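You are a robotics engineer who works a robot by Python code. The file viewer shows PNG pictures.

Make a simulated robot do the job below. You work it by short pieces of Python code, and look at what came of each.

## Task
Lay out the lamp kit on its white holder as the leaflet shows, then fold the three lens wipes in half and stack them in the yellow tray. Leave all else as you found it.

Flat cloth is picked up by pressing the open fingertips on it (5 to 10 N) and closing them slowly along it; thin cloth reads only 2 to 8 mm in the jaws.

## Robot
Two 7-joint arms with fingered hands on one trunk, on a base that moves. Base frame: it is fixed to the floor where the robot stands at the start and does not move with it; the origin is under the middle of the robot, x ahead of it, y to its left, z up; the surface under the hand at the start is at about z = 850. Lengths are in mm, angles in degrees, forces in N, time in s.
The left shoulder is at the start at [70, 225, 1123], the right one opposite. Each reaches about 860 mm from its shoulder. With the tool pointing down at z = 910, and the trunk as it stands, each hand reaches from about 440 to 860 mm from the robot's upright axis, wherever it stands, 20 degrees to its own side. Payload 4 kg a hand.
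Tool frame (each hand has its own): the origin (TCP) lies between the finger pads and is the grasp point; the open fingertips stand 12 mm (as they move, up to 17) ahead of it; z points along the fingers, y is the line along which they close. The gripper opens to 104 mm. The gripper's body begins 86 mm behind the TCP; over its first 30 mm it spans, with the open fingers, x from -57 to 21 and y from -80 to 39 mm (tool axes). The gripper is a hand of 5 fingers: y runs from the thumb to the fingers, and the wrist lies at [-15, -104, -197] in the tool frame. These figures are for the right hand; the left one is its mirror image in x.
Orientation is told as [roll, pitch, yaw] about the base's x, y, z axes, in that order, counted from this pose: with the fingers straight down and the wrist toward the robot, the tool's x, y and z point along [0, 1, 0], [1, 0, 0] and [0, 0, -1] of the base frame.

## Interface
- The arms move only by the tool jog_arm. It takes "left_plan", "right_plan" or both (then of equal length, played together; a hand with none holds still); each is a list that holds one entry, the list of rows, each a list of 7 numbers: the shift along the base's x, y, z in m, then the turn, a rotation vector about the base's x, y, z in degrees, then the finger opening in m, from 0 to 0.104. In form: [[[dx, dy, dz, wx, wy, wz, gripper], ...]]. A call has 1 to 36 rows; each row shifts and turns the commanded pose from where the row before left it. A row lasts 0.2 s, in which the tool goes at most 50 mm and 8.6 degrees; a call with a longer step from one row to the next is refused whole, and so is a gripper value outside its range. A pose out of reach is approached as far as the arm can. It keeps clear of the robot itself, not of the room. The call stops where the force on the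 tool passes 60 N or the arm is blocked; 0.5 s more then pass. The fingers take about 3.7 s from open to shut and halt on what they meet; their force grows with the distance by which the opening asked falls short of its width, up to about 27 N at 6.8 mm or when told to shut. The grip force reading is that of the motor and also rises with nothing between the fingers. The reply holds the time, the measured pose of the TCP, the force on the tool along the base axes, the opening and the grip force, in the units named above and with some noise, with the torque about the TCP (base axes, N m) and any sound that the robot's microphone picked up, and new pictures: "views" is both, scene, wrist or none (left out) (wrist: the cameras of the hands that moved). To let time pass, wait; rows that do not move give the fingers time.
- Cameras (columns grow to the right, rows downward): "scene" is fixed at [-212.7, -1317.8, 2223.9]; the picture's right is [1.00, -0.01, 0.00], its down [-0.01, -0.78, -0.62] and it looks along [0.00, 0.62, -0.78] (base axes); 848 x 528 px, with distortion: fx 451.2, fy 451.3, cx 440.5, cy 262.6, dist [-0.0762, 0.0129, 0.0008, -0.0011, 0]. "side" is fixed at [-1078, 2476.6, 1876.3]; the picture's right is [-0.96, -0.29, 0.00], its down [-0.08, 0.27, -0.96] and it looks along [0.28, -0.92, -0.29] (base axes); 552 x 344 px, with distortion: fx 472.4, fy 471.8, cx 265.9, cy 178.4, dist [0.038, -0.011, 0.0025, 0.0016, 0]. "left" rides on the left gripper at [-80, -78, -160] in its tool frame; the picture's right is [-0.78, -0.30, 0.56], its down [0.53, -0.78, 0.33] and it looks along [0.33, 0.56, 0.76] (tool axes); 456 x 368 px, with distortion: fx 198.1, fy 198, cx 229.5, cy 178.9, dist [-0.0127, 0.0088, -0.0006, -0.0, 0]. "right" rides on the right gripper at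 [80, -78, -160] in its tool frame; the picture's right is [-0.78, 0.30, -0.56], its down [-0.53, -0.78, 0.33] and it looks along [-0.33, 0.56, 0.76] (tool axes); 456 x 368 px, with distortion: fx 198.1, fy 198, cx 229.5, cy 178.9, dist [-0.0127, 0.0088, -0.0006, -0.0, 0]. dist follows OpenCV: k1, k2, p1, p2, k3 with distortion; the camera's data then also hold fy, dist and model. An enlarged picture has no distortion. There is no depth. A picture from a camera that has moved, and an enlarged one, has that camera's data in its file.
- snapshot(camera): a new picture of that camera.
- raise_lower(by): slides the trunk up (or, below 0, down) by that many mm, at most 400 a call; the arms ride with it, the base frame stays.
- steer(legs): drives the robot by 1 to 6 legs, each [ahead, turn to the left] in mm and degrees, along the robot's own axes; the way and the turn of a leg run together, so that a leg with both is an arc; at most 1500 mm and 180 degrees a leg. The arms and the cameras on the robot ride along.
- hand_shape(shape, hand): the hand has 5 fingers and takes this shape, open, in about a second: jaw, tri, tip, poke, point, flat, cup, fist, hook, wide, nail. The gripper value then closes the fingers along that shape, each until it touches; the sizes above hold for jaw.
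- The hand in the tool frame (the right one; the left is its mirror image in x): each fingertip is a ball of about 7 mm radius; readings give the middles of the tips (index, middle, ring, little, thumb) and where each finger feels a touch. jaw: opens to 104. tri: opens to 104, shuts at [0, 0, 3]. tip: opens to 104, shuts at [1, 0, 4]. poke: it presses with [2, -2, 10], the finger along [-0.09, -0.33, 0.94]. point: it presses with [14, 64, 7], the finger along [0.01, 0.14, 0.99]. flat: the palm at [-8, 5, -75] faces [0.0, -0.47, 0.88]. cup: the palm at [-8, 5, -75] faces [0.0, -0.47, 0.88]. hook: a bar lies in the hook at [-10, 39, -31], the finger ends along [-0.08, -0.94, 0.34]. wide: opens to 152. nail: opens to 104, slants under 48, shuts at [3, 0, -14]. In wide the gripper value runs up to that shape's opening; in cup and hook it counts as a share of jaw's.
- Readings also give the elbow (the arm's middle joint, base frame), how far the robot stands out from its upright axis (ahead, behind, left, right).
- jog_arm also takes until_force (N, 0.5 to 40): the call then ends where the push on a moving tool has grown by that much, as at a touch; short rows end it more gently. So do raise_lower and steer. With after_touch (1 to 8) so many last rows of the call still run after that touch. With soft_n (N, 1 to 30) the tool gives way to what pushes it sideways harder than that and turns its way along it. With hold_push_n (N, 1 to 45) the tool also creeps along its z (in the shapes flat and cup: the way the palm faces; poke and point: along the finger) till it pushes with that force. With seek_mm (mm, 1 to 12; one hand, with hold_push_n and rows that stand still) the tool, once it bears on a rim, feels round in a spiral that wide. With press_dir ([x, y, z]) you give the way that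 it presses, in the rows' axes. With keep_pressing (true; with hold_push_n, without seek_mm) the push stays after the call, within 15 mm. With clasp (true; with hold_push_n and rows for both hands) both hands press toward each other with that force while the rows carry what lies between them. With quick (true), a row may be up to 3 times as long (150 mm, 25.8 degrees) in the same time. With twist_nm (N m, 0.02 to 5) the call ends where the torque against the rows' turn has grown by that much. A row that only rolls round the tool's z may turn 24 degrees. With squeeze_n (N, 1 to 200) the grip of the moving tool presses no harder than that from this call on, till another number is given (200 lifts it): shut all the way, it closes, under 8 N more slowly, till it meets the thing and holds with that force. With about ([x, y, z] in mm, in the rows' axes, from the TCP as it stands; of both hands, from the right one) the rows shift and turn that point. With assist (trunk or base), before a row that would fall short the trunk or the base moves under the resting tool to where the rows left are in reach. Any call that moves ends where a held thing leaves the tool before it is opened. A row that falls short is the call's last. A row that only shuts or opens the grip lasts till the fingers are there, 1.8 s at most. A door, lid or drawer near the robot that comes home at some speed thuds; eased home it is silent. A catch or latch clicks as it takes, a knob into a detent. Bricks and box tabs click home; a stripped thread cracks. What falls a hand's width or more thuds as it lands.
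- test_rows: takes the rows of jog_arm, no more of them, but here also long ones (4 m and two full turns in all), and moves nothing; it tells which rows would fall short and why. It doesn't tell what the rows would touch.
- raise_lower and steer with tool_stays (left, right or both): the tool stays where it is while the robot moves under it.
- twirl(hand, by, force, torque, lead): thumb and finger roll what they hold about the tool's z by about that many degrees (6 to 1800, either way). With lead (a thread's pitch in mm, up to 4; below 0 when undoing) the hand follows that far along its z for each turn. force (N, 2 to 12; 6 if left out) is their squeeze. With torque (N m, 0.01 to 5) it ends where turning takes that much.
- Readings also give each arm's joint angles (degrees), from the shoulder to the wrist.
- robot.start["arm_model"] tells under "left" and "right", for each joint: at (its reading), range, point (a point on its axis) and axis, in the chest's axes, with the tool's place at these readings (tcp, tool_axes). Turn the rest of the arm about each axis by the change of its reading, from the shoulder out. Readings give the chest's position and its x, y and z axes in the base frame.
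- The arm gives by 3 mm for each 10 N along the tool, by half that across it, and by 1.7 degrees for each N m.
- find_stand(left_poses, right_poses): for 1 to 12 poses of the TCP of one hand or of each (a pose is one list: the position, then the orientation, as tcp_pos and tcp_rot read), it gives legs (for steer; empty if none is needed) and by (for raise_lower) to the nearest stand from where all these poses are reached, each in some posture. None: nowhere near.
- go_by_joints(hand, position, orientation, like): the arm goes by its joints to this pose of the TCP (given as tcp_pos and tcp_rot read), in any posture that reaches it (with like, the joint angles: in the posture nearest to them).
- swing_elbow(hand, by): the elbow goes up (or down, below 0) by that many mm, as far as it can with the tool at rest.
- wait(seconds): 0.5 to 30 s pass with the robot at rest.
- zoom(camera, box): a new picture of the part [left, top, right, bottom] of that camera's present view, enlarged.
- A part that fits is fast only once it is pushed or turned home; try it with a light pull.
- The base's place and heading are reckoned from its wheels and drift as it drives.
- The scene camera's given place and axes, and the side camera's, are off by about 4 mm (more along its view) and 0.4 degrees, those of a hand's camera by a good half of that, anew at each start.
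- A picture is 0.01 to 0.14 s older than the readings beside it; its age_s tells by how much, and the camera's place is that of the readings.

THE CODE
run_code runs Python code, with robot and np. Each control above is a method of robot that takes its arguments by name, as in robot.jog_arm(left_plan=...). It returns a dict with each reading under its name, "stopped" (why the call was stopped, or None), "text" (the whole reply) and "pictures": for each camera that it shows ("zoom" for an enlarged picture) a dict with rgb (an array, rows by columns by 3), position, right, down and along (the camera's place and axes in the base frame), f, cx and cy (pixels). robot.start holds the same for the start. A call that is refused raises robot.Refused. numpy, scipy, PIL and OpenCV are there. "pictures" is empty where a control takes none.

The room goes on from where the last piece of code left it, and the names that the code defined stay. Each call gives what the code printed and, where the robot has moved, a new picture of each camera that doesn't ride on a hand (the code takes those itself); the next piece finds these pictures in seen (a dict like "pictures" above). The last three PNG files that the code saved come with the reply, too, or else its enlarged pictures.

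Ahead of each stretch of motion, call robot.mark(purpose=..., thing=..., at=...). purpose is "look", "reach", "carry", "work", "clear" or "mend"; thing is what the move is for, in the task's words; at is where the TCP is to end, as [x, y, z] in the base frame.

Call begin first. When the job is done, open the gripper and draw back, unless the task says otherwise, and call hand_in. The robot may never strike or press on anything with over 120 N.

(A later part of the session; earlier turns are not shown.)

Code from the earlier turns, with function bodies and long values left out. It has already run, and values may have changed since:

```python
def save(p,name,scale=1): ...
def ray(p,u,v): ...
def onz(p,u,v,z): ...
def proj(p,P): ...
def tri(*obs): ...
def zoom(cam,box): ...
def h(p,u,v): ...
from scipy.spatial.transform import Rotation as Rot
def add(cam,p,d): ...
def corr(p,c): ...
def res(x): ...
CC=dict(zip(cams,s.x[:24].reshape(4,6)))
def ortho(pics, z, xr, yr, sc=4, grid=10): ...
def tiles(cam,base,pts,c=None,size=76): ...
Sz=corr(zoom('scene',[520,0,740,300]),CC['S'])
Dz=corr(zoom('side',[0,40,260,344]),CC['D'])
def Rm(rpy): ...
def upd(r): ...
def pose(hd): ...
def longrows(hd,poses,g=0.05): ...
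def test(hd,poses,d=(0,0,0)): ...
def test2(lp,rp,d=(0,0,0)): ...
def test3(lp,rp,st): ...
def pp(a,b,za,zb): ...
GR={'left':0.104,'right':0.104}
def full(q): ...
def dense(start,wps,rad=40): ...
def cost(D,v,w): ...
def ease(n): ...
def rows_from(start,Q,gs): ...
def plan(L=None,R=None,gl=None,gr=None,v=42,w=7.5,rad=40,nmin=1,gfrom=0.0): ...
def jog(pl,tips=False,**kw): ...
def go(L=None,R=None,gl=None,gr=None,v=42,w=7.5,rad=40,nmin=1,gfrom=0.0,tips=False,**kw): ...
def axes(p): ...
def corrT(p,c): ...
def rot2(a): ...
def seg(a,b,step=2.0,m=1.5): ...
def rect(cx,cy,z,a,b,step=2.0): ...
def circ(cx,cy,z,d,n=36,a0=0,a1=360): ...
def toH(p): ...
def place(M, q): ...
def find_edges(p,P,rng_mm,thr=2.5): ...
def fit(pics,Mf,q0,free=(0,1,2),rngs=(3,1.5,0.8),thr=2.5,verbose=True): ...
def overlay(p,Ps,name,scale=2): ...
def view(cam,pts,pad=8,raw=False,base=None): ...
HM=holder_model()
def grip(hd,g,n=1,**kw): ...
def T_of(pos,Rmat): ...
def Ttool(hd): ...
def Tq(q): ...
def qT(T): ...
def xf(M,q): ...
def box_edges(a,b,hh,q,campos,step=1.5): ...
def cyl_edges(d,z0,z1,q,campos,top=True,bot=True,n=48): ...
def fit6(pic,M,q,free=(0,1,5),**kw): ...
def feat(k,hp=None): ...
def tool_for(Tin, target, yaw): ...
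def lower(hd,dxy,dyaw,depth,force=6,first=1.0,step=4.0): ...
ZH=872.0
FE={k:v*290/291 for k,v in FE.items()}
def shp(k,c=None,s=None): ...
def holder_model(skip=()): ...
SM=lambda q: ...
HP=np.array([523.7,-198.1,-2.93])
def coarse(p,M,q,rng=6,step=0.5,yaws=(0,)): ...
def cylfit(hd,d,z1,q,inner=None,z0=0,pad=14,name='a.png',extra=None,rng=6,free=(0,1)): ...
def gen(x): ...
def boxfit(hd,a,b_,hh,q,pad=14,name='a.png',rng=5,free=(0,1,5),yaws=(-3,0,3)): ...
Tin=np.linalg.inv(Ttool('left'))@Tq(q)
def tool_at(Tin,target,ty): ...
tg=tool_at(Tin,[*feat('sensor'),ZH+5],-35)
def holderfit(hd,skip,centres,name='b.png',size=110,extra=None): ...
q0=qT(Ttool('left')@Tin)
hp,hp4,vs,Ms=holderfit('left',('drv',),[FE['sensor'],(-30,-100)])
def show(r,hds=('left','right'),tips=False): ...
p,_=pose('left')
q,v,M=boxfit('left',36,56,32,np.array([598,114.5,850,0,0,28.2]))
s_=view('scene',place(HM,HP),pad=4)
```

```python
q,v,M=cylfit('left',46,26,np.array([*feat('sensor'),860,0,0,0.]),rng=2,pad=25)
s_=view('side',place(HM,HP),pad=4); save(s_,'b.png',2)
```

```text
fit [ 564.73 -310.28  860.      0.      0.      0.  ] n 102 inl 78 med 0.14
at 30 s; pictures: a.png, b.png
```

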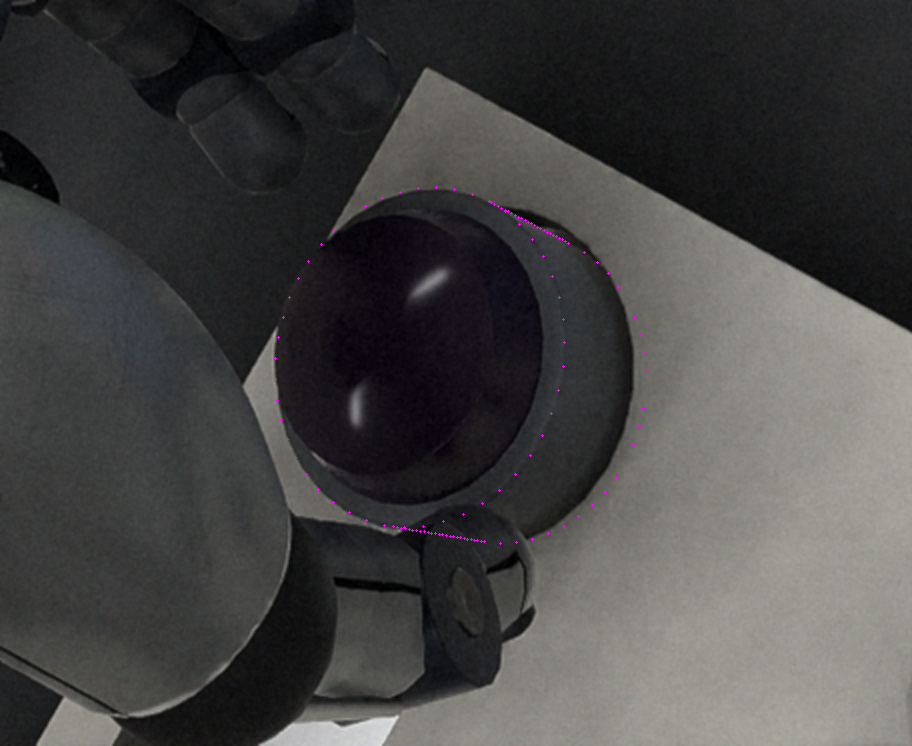

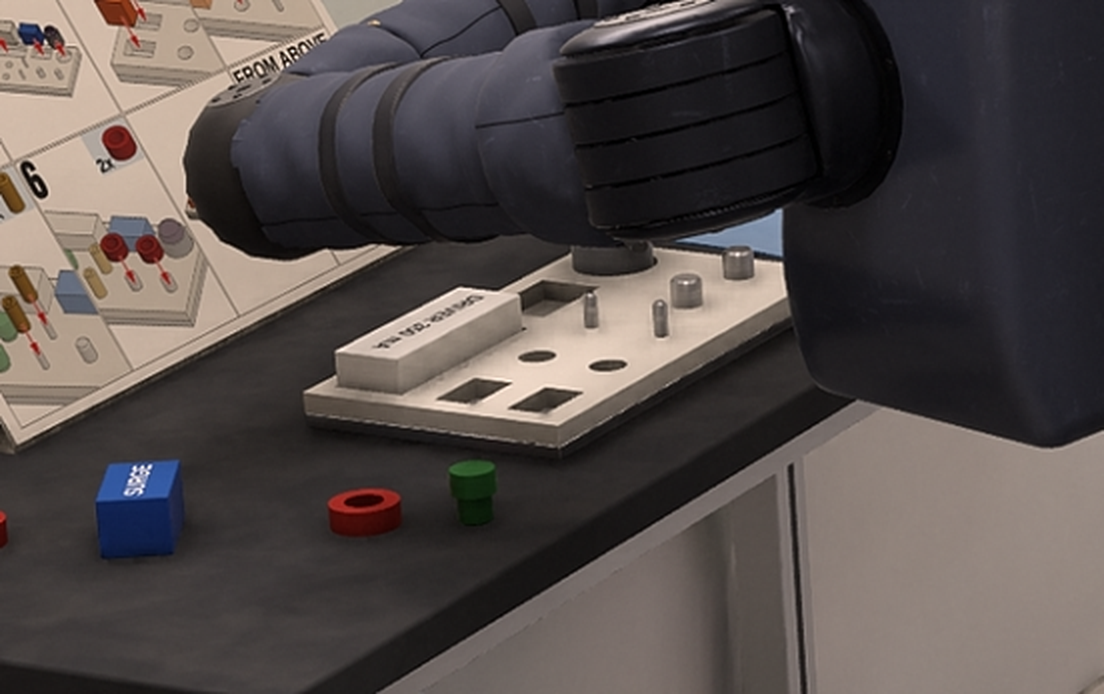

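```python
def go(L=None,R=None,gl=None,gr=None,v=42,w=7.5,rad=40,nmin=1,gfrom=0.0,tips=False,**kw):
    pl=plan(L,R,gl,gr,v,w,rad,nmin,gfrom)
    t=robot.test_rows(**pl)['text']
    if 'fall short' in t: print(t); raise RuntimeError('short')
    r=jog(pl,tips,**kw); print('    elbows',r['left_elbow'],r['right_elbow'])
    if r['stopped'] and 'until_force' not in kw: raise RuntimeError(r['stopped'])
    return r
p,_=pose('left')
go(L=[[p[0],p[1],945,-35],[595,95,945,26],[598,114.5,915,28.2]],gl=54,rad=35)
q,v,M=boxfit('left',36,56,32,np.array([598,114.5,850,0,0,28.2]))
fit6(v,M,q,free=range(6),rngs=(1,.6))
s_=view('scene',place(HM,HP),pad=4); save(s_,'b.png')
```

```text
t 33.5 stopped: 
  left [598.0, 114.6, 914.9] [0.0, -0.1, 28.1] F [0.6, 0.4, 0.0] gap 54.0 gf 0.0
    elbows [488.0, 387.0, 1140.0] [99.0, -576.0, 1061.0]
fit [598.07 114.9  850.     0.     0.    27.22] n 296 inl 228 med 0.2
fit [598.93 116.28 847.05   0.32  -0.45  27.11] n 314 inl 290 med 0.06
at 34 s; pictures: scene, side, a.png, b.png
```

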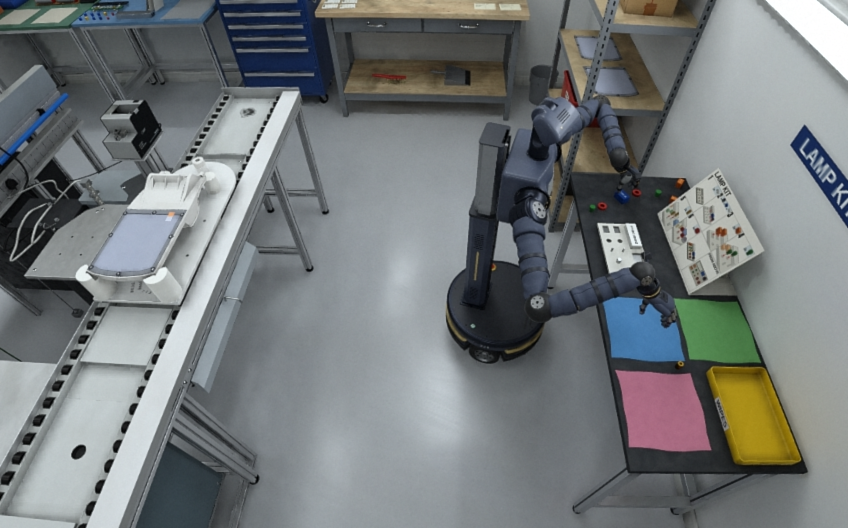

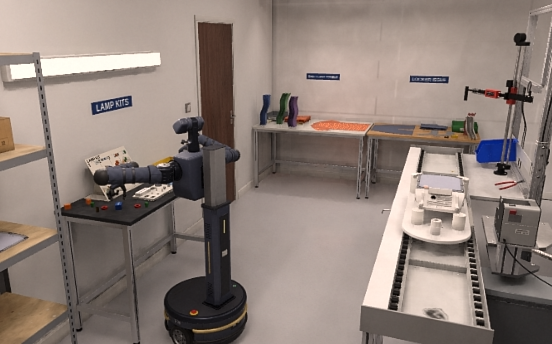

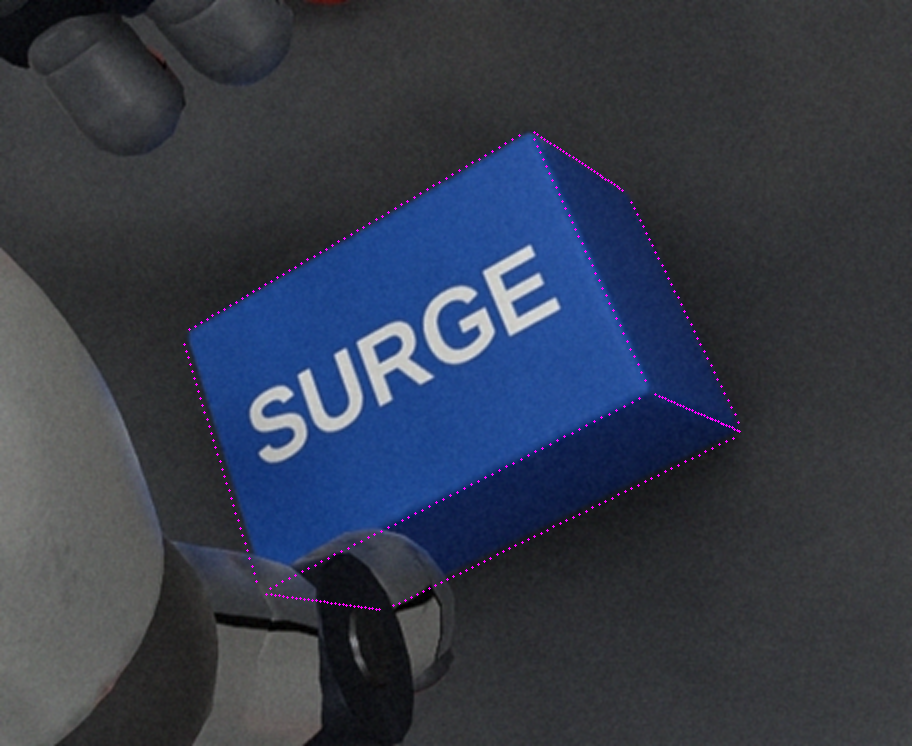

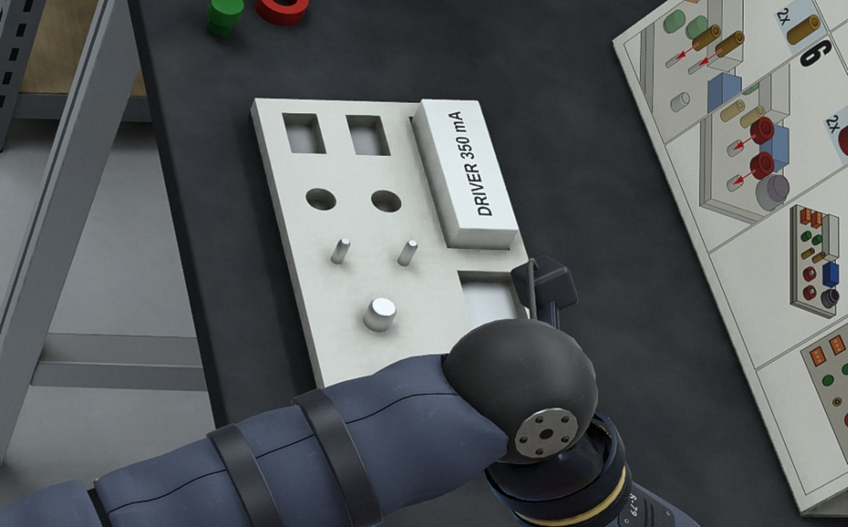

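```python
def box_edges(a,b,hh,q,campos,step=1.5,e=0.28):
    a-=2*e;b-=2*e
    c=np.linalg.inv(Tq(q))@np.r_[campos,1]; M=rect(0,0,hh-e,a,b,step)
    vis={(1,0):c[0]>a/2,(-1,0):c[0]<-a/2,(0,1):c[1]>b/2,(0,-1):c[1]<-b/2}
    for sx in(1,-1):
        if vis[(sx,0)]: M+=seg((sx*a/2,-b/2,e),(sx*a/2,b/2,e),step)
        if vis[(0,sx)]: M+=seg((-a/2,sx*b/2,e),(a/2,sx*b/2,e),step)
        for sy in(1,-1):
            if vis[(sx,0)] or vis[(0,sy)]: M+=seg((sx*a/2,sy*b/2,0),(sx*a/2,sy*b/2,hh),step)
    return np.array(M)
go(L=[[598.6,115.2,877.5,27.2]],gl=50,v=22)
r=grip('left',0,squeeze_n=12)
q,v,M=boxfit('left',36,56,32,np.array([598,114.9,850,0,0,27.2]),rng=3)
fit6(v,M,q,free=range(6),rngs=(1,.6))
Tin=np.linalg.inv(Ttool('left'))@Tq(q); print(qT(Tin))
```

```text
t 34.8 stopped: 
  left [598.4, 114.7, 877.9] [0.1, -0.2, 27.5] F [0.7, 0.1, 0.6] gap 50.0 gf 0.0
    elbows [490.0, 386.0, 1124.0] [99.0, -576.0, 1061.0]
t 36.5 stopped: 
  left [598.5, 115.2, 878.0] [0.1, -0.2, 27.6] F [0.7, 0.0, 0.4] gap 30.7 gf 12.2
    tips [[-9.3, 22.5, 4.2], [8.0, 22.6, 3.7], [24.4, -7.1, -59.1], [36.2, -7.1, -66.5], [0.0, -24.3, 3.1]]
    touch [[-8.9, 16.7, 4.3], [7.6, 16.9, 4.2], None, None, [-0.1, -18.9, 3.1]]
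fit [599.03 115.11 850.     0.     0.    26.17] n 311 inl 274 med 0.11
fit [599.07 115.33 849.69   0.31   0.01  26.23] n 279 inl 253 med 0.06
[  0.33  -0.38 -28.    -0.1    0.2   -1.43]
at 36 s; pictures: scene, side, a.png
```

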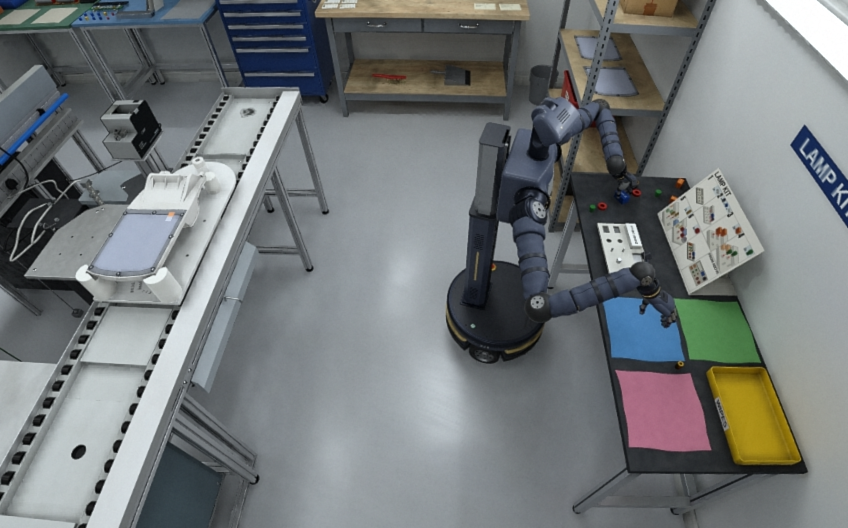

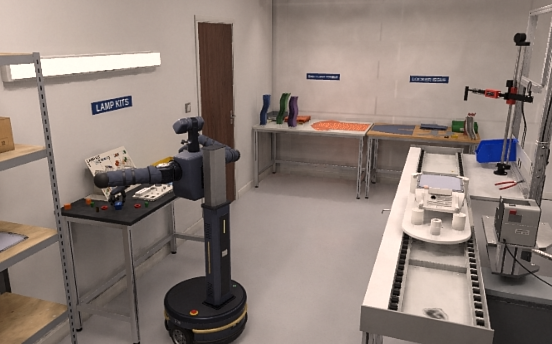

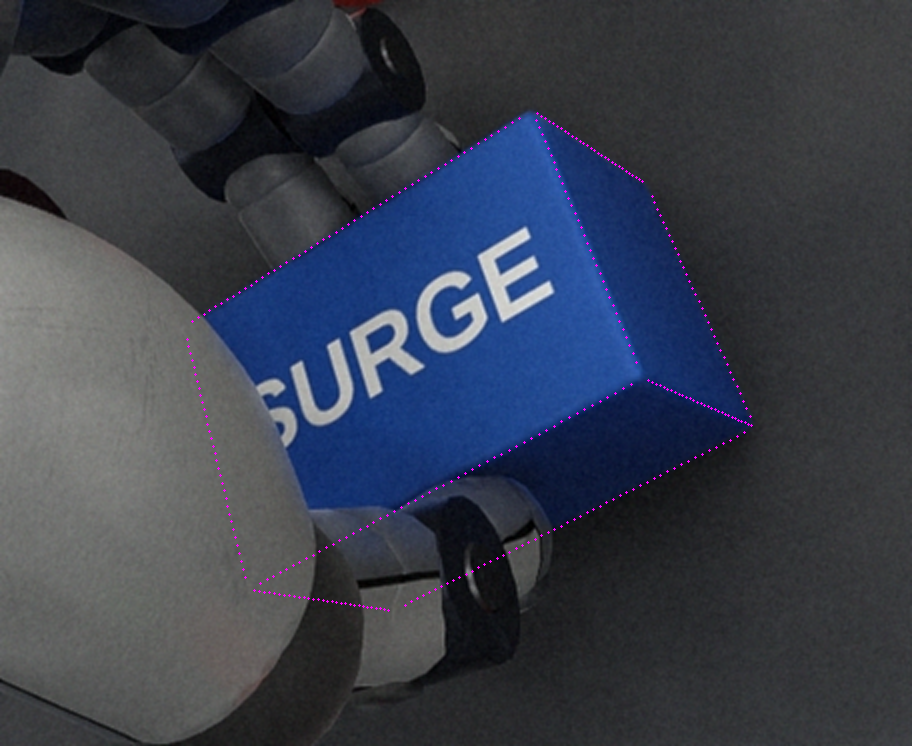

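```python
tg=tool_for(Tin,[*(feat('surge')+[0,-0.4]),ZH+5],HP[2])
robot.mark(purpose='carry',thing='surge block to its pocket',at=[tg[0],tg[1],888])
p,_=pose('left')
go(L=[[p[0],p[1],942,27],[tg[0],tg[1],942,tg[3]],tg],rad=22)
q0=qT(Ttool('left')@Tin); print('pred',q0)
q,v,M=boxfit('left',36,56,32,q0,rng=2,pad=25,yaws=(-1,0,1))
fit6(v,M,q,free=range(6),rngs=(1,.6))
hp,hp4,vs,Ms=holderfit('left',('drv','sensor'),[FE['surge'],(-30,-20)])
print(feat('surge',hp),feat('surge',hp4))
overlay(v,[xf(M,q),place(Ms,hp4)],'a.png'); overlay(vs[1],[xf(M,q),place(Ms,hp4)],'b.png')
```

```text
t 39.5 stopped: 
  left [568.7, -240.9, 905.4] [-0.1, 0.0, -1.9] F [0.4, 0.7, -0.3] gap 29.5 gf 11.9
    touch [[-9.3, 16.7, 4.2], [8.2, 16.3, 4.5], None, None, [-0.7, -18.6, 2.8]]
    elbows [547.0, 74.0, 1151.0] [99.0, -576.0, 1060.0]
pred [ 569.02 -241.34  877.4    -0.2     0.19   -3.33]
fit [ 568.68 -241.99  877.4    -0.2     0.19   -2.47] n 306 inl 255 med 0.14
fit [ 568.86 -241.83  877.1     0.04    0.05   -2.41] n 276 inl 232 med 0.13
fit [ 523.81 -198.28   -2.9 ] n 205 inl 143 med 0.14
fit [ 523.94 -197.7    -2.84   -0.68] n 209 inl 171 med 0.09
[ 569.72 -240.65] [ 569.9  -240.03]
at 40 s; pictures: scene, side, a.png, b.png
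```

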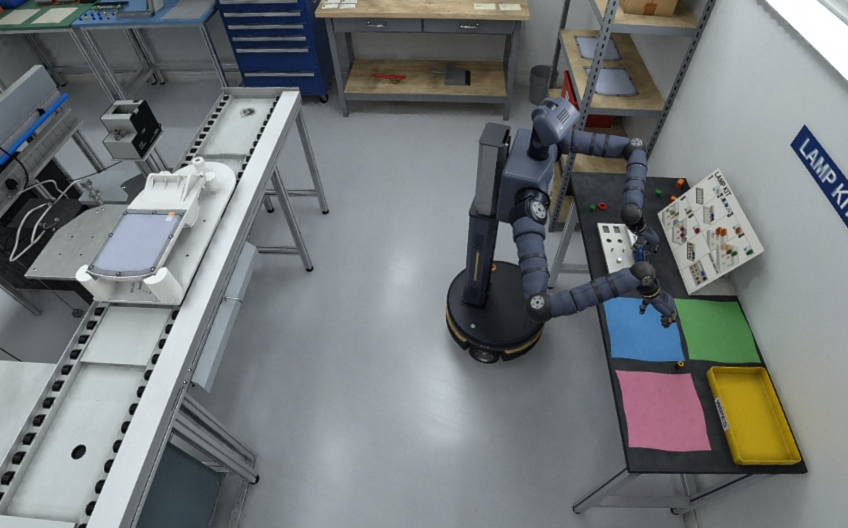

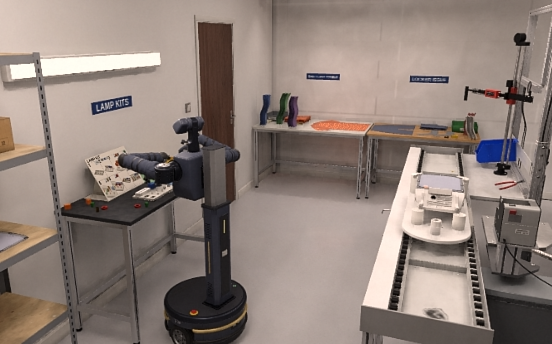

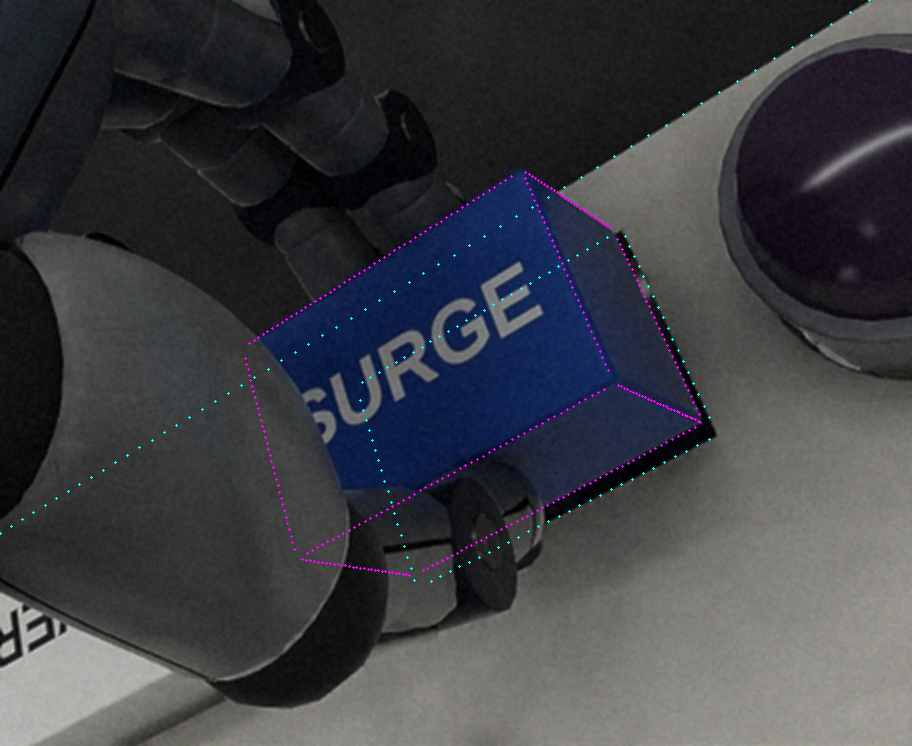

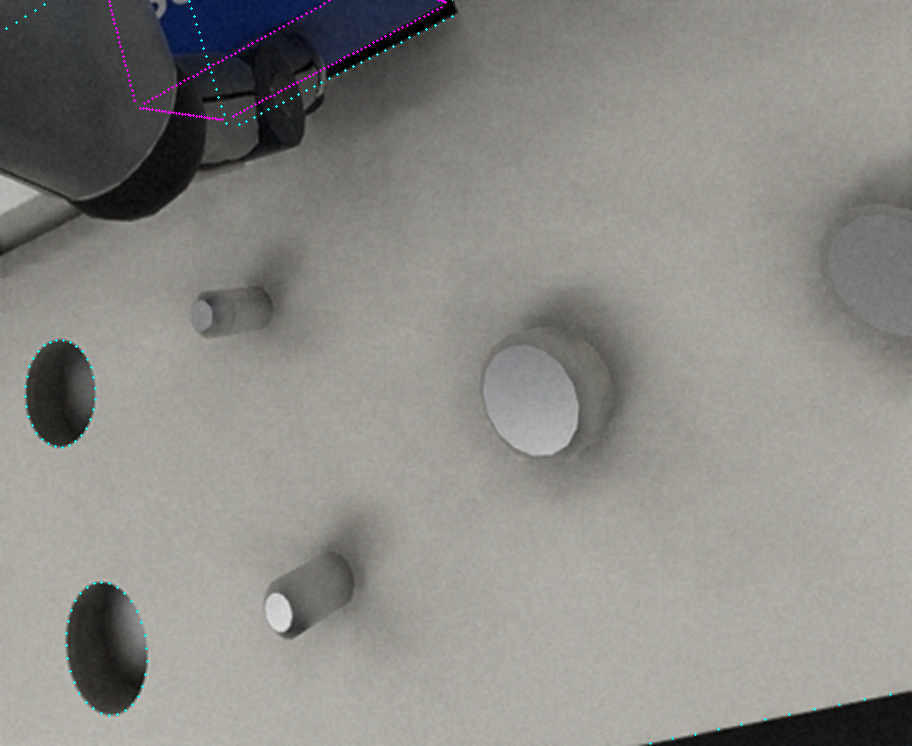

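```python
r=lower('left',(0.9,1.5),-0.4,20)
v=view('left',xf(M,q),pad=25); save(v,'a.png',2)
```

```text
t 41.1 stopped: 
  left [570.2, -239.4, 887.6] [-0.3, -0.1, -2.3] F [0.8, 0.7, 4.0] gap 29.6 gf 12.0
    touch [[-9.6, 17.1, 3.8], [7.5, 17.1, 4.4], None, None, [-1.8, -19.4, 3.3]]
at 41 s; pictures: scene, side, a.png
```

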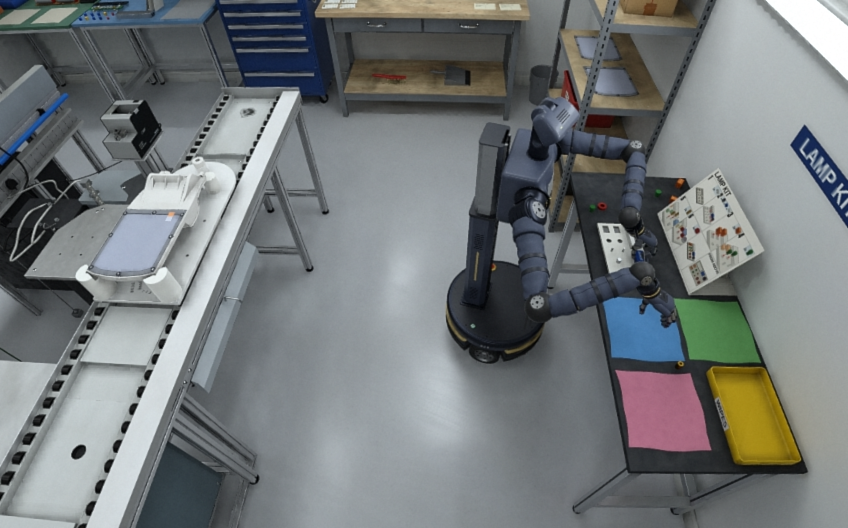

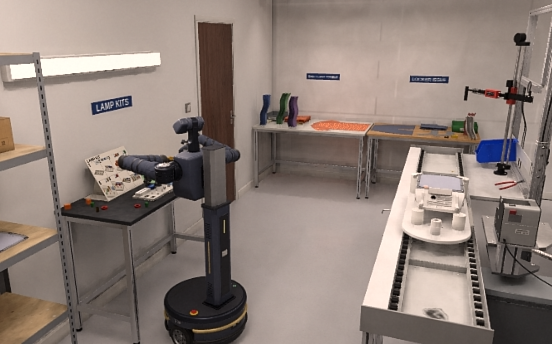

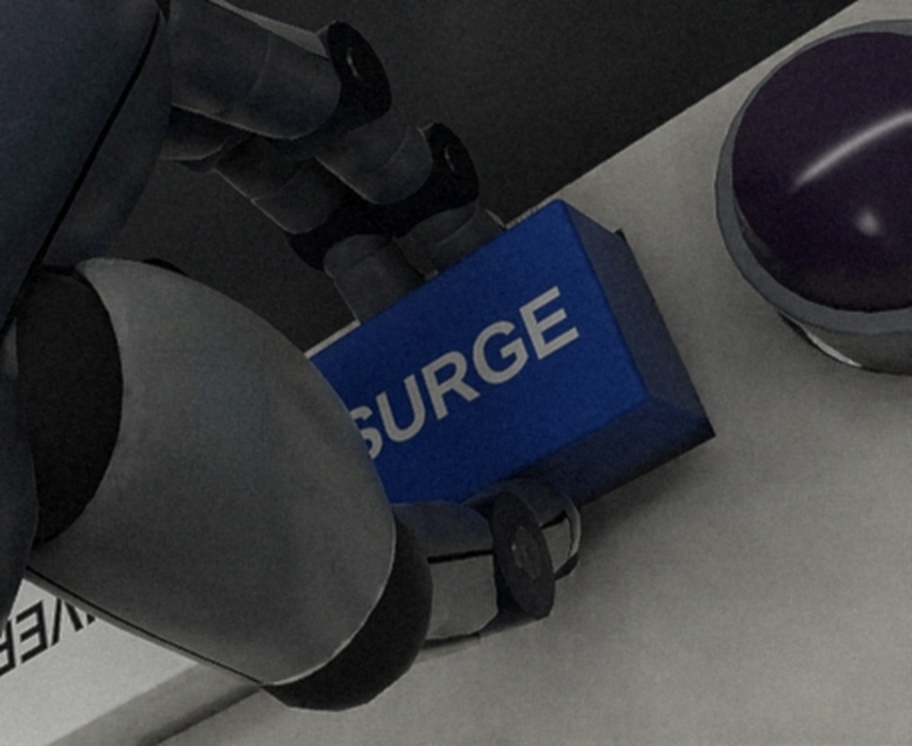

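```python
Ws=corr(zoom('scene',[760,100,848,240]),CC['S']); Wd=corr(zoom('side',[70,85,150,125]),CC['D'])
save(Ws,'a.png');save(Wd,'b.png')
print(tri(h(Sz,1467,440),h(Dz,253,144)),tri(h(Sz,1410,513),h(Dz,256,172)))
```

```text
(array([ 932.72, -167.78, 1450.53]), [0.6, 0.6]) (array([ 932.72, -166.74, 1370.95]), [0.7, 0.7])
at 41 s; pictures: a.png, b.png
```

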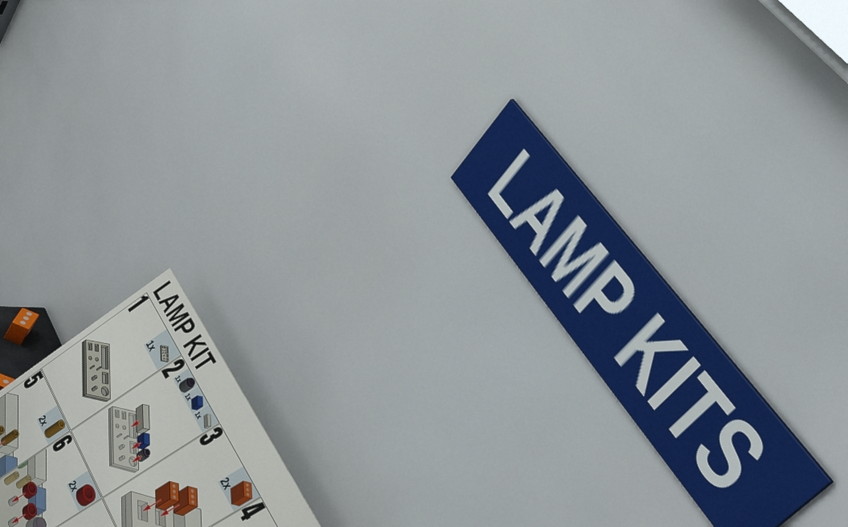

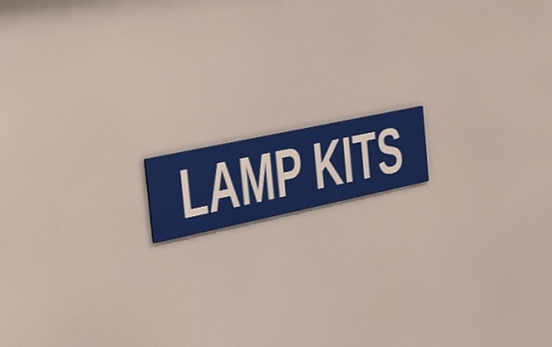

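```python
print(robot.test_rows(left_plan=longrows('left',[[570,-239,945,-2],[700,100,950,30],[898,207,920,51],[898,207,875,51],[898,207,940,51],[680,90,945,-20],[523,-86,935,-93],[523,-86,885,-93]]))['text'])
```

```text
every row is in reach
left fingertips at the last pose, as now bent (base frame): [[513.0, -107.0, 878.0], [530.0, -108.0, 878.0], [548.0, -83.0, 948.0], [560.0, -82.0, 953.0], [523.0, -62.0, 880.0]]
at 41 s; pictures: scene, side
```

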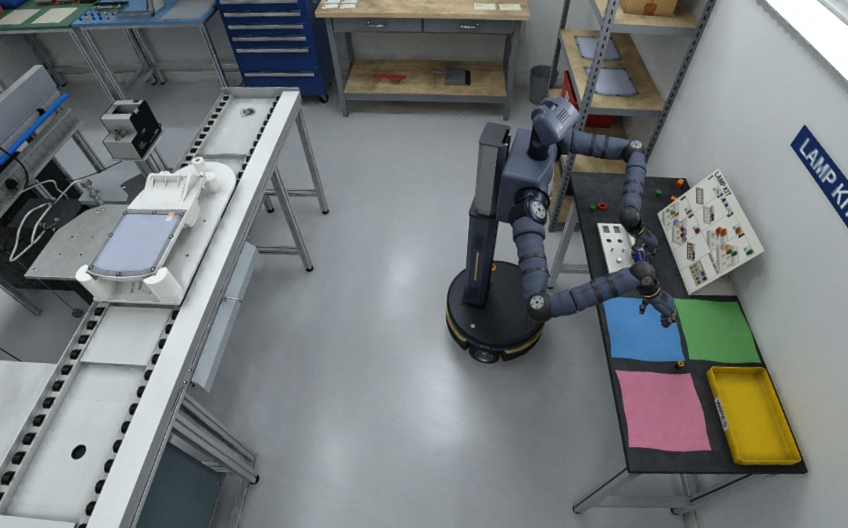

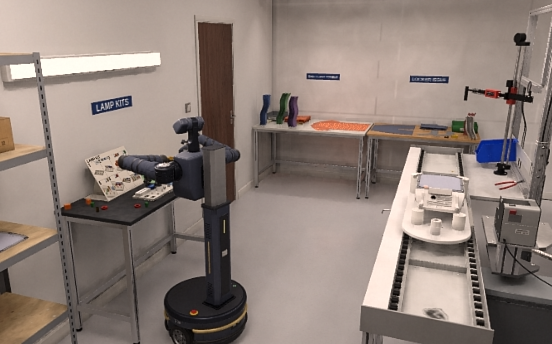

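```python
robot.mark(purpose='clear',thing='surge block',at=[570,-239,940])
grip('left',46)
robot.mark(purpose='reach',thing='first orange terminal',at=[898,207,875])
p,_=pose('left')
go(L=[[p[0],p[1],948,-2],[730,190,950,42],[893,206,918,51]],gl=48,rad=50,v=45)
q,v,M=boxfit('left',36,22,28,np.array([898.5,207,850,0,0,51]))
fit6(v,M,q,free=range(6),rngs=(1,.6))
s_=view('scene',[[860,100,850],[950,260,850],[900,100,1120]],pad=6); save(s_,'b.png')
s_=view('side',[[860,100,850],[950,260,850],[900,100,1120]],pad=6); save(s_,'c.png',1.5)
```

```text
t 43.0 stopped: 
  left [570.3, -239.6, 887.4] [-0.3, -0.1, -2.3] F [1.0, 1.7, 0.2] gap 45.5 gf 0.1
    tips [[-8.9, 31.5, 3.3], [7.7, 30.1, 4.1], [25.5, -6.1, -58.1], [37.0, -7.7, -63.1], [0.2, -31.0, 3.1]]
t 46.9 stopped: 
  left [892.6, 207.3, 915.1] [0.3, 0.6, 51.0] F [-0.3, 0.5, 0.3] gap 46.6 gf 0.1
    elbows [546.0, 286.0, 1140.0] [100.0, -575.9, 1059.0]
fit [897.71 208.2  850.     0.     0.    50.74] n 231 inl 208 med 0.06
fit [897.79 208.15 850.41   0.2   -0.65  50.62] n 233 inl 222 med 0.07
at 47 s; pictures: scene, side, a.png, b.png, c.png
```

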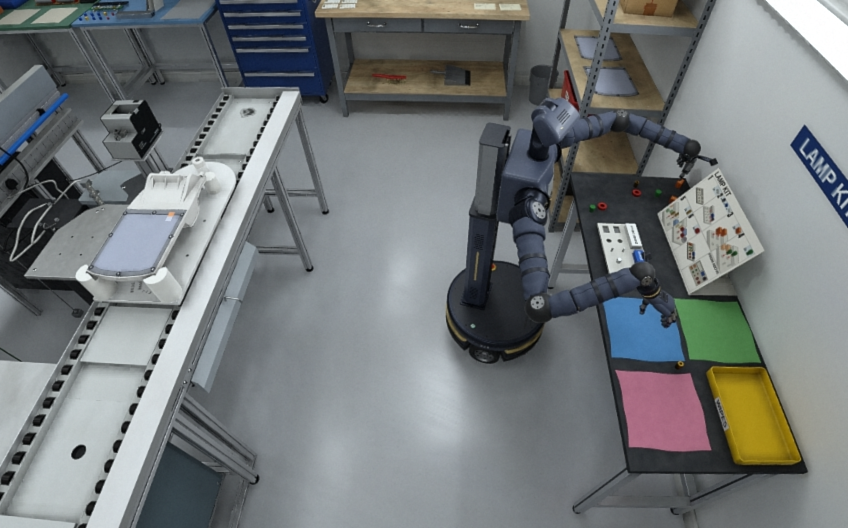

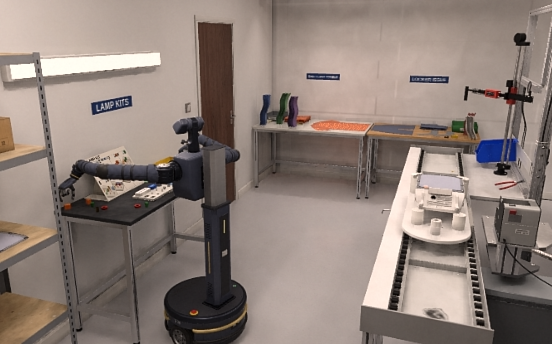

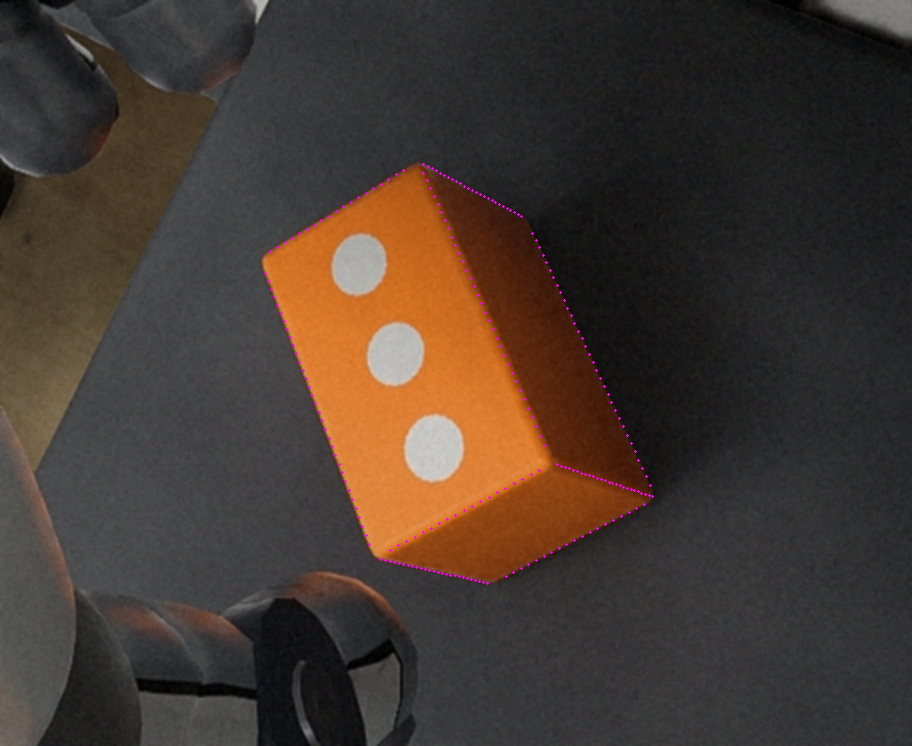

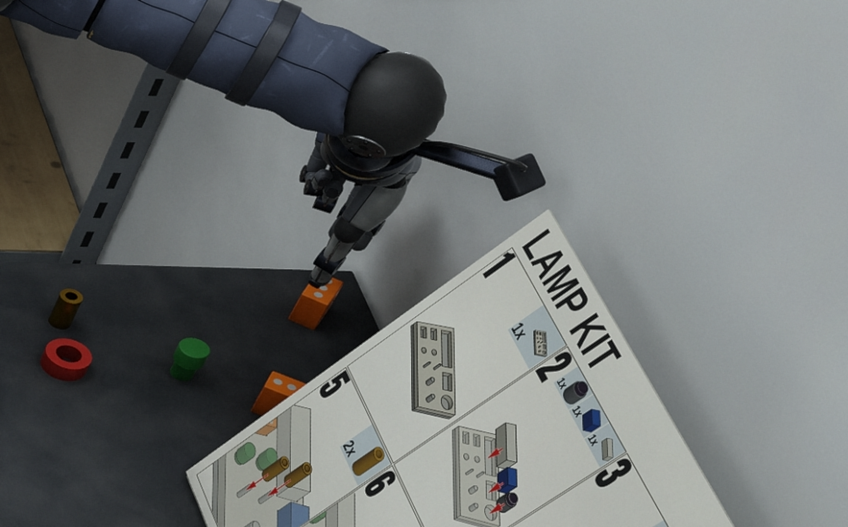

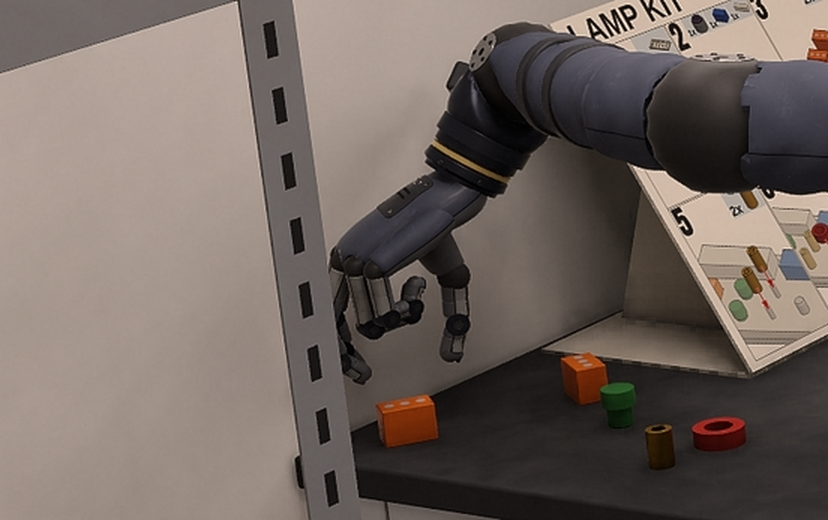

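```python
CMD={hd:np.r_[pose(hd)] for hd in('left','right')}
def plan(L=None,R=None,gl=None,gr=None,v=42,w=7.5,rad=40,nmin=1,gfrom=0.0):
    Ds={}
    for hd,wp in(('left',L),('right',R)):
        if wp is not None:
            st=CMD[hd].copy(); D=dense(st,wp,rad); Ds[hd]=(st,D,cost(D,v,w))
    c=max(x[2][-1] for x in Ds.values()); n=nmin
    while ease(n)[1]<c: n+=1
    out={}
    for hd,(st,D,cs) in Ds.items():
        t=ease(n)[0]*cs[-1]; Q=np.stack([np.interp(t,cs,D[:,k]) for k in range(6)],1)
        g=gl if hd=='left' else gr
        g=GR[hd] if g is None else g/1000
        gs=[g if (i+1)/n>gfrom else GR[hd] for i in range(n)]
        out[hd+'_plan']=[rows_from(st,Q,gs)]
    return out
def jog(pl,tips=False,quiet=False,**kw):
    r=upd(robot.jog_arm(**pl,**kw))
    for k in pl:
        hd=k[:-5]; GR[hd]=pl[k][0][-1][6]; c=CMD[hd]; Rc=Rm(c[3:]); p=c[:3].copy()
        for row in pl[k][0]: p+=np.array(row[:3])*1000; Rc=Rot.from_rotvec(row[3:6],degrees=True).as_matrix()@Rc
        c=np.r_[p,Rot.from_matrix(Rc).as_euler('xyz',degrees=True)]; m=np.r_[pose(hd)]
        if r['stopped'] or 'hold_push_n' in kw: c[:3]=m[:3]; c[3:]=m[3:] if np.abs(c[3:]-m[3:]).max()>1 else c[3:]
        elif 'until_force' not in kw and np.abs(np.array(pl[k][0])[:,:3]).sum()>0.02: c=0.7*c+0.3*m
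        CMD[hd]=c
    if not quiet: show(r,[k[:-5] for k in pl],tips)
    return r
go(L=[[897.5,208.3,897,50.7],[898.0,208.6,875.8,50.7]],v=20)
q,v,M=boxfit('left',36,22,28,np.array([897.7,208.2,850,0,0,50.7]),rng=2,yaws=(0,))
print(qT(np.linalg.inv(Ttool('left'))@Tq(q)))
```

```text
t 48.0 stopped: 
  left [898.2, 208.5, 876.7] [0.2, -0.2, 51.0] F [0.6, 1.8, 0.5] gap 46.6 gf 0.0
    elbows [549.0, 279.0, 1120.0] [100.0, -575.9, 1059.0]
fit [897.74 208.24 850.     0.     0.    51.11] n 225 inl 199 med 0.11
[ -0.58   0.11 -26.7   -0.2    0.2    0.11]
at 48 s; pictures: scene, side, a.png
```

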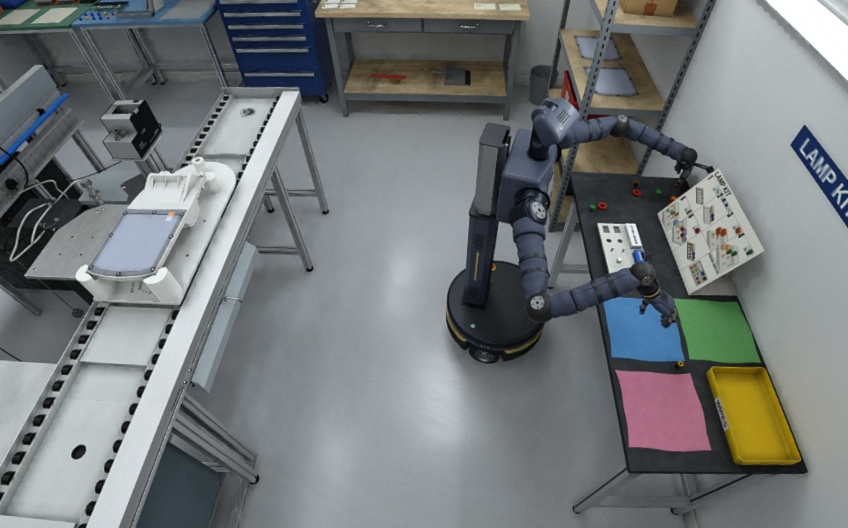

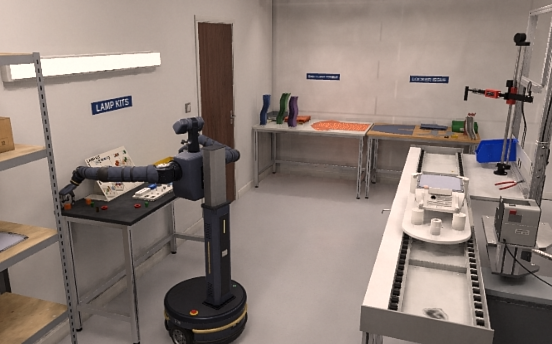

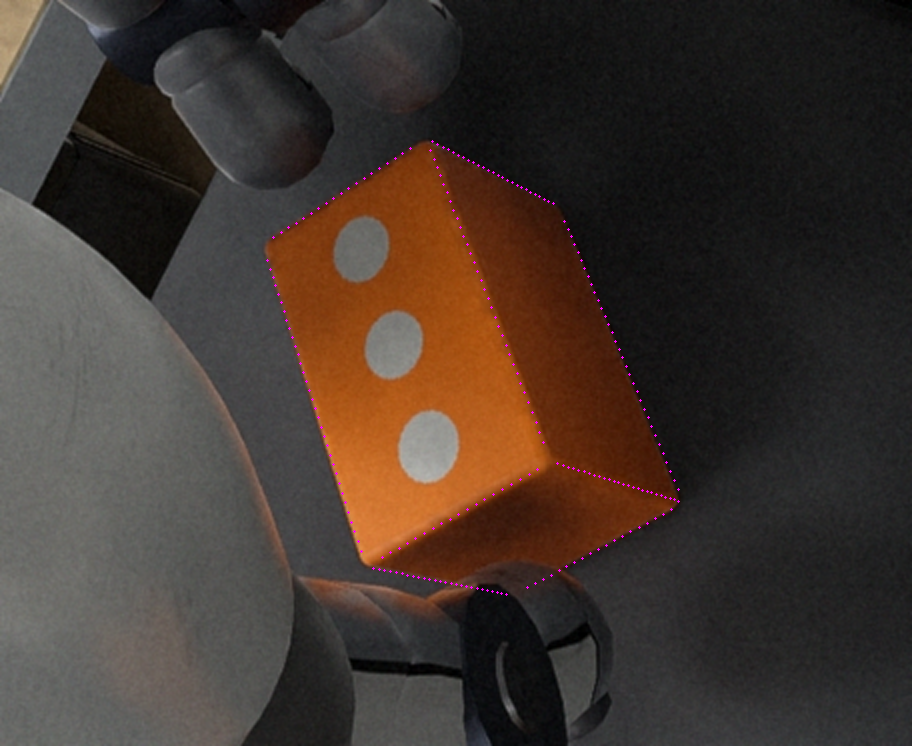

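```python
r=grip('left',0,squeeze_n=10)
q,v,M=boxfit('left',36,22,28,q,rng=3)
fit6(v,M,q,free=range(6),rngs=(1,.6))
Tin=np.linalg.inv(Ttool('left'))@Tq(q); print(qT(Tin))
```

```text
t 49.5 stopped: 
  left [898.0, 208.4, 876.6] [0.2, -0.2, 51.0] F [0.4, 1.7, 0.5] gap 29.7 gf 9.5
    tips [[-8.8, 21.1, 4.5], [9.8, 22.1, 3.8], [25.3, -6.3, -60.0], [36.2, -6.0, -66.5], [0.4, -25.4, 3.8]]
    touch [[-8.7, 16.4, 4.0], [9.1, 16.4, 4.0], None, None, [0.2, -19.2, 3.5]]
fit [897.96 208.88 850.     0.     0.    48.95] n 217 inl 185 med 0.11
fit [897.9  208.74 850.37   0.56  -0.05  49.02] n 208 inl 189 med 0.1
[  0.26   0.24 -26.6   -0.21   0.19  -2.06]
at 50 s; pictures: scene, side, a.png
```

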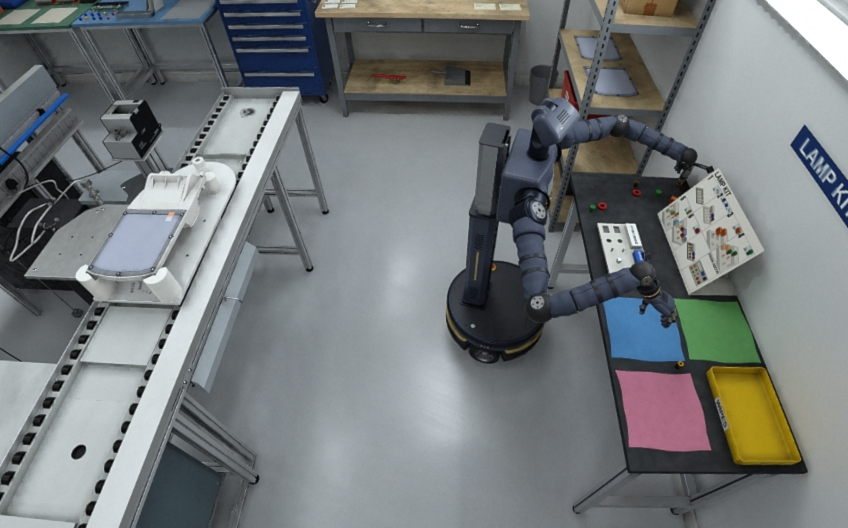

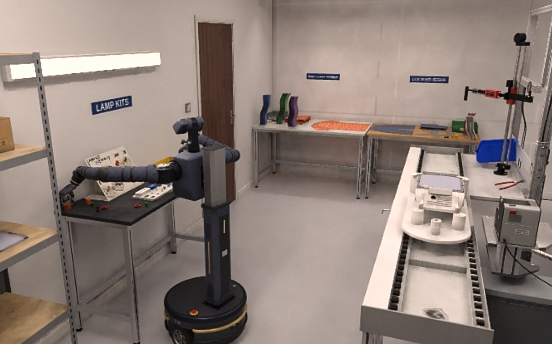

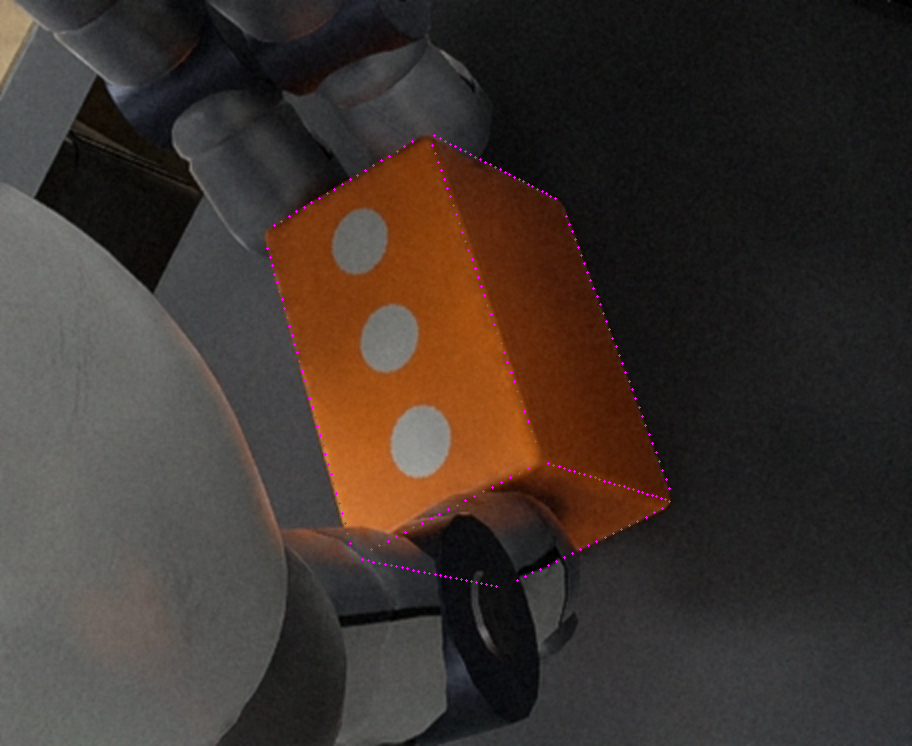

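```python
tg=tool_for(Tin,[*feat('tF'),ZH+5],HP[2]-90)
robot.mark(purpose='carry',thing='first orange terminal to its pocket',at=[tg[0],tg[1],886])
p,_=pose('left')
go(L=[[p[0]-3,p[1],938,51],[800,195,945,25],[640,90,945,-35],[tg[0],tg[1],940,tg[3]],tg],rad=28,w=8.2)
q0=qT(Ttool('left')@Tin); print('pred',q0)
q,v,M=boxfit('left',36,22,28,q0,rng=2,pad=25,yaws=(-1,0,1))
fit6(v,M,q,free=range(6),rngs=(1,.6))
hp,hp4,vs,Ms=holderfit('left',('drv','sensor','surge'),[FE['tF'],(-40,80)],size=90)
print(feat('tF',hp),feat('tF',hp4))
overlay(v,[xf(M,q),place(Ms,hp4)],'a.png'); overlay(vs[1],[xf(M,q),place(Ms,hp4)],'b.png')
```

```text
t 54.2 stopped: 
  left [522.2, -86.1, 904.2] [-0.1, 0.1, -91.0] F [0.5, 1.1, -0.1] gap 29.7 gf 9.9
    touch [[-9.4, 15.6, 3.5], [9.0, 16.8, 4.8], None, None, [0.1, -18.8, 3.6]]
    elbows [529.0, 326.0, 1140.0] [99.0, -576.0, 1061.0]
pred [522.39 -86.31 877.6   -0.31   0.29 -93.06]
fit [521.67 -86.87 877.6   -0.31   0.29 -93.14] n 208 inl 184 med 0.07
fit [521.63 -86.77 877.66  -0.38   0.48 -93.19] n 206 inl 178 med 0.07
fit [ 522.14 -197.41   -2.85] n 308 inl 240 med 0.08
fit [ 522.18 -197.54   -2.89   -0.56] n 313 inl 244 med 0.07
[521.72 -85.25] [521.84 -85.37]
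at 54 s; pictures: scene, side, a.png, b.png
```

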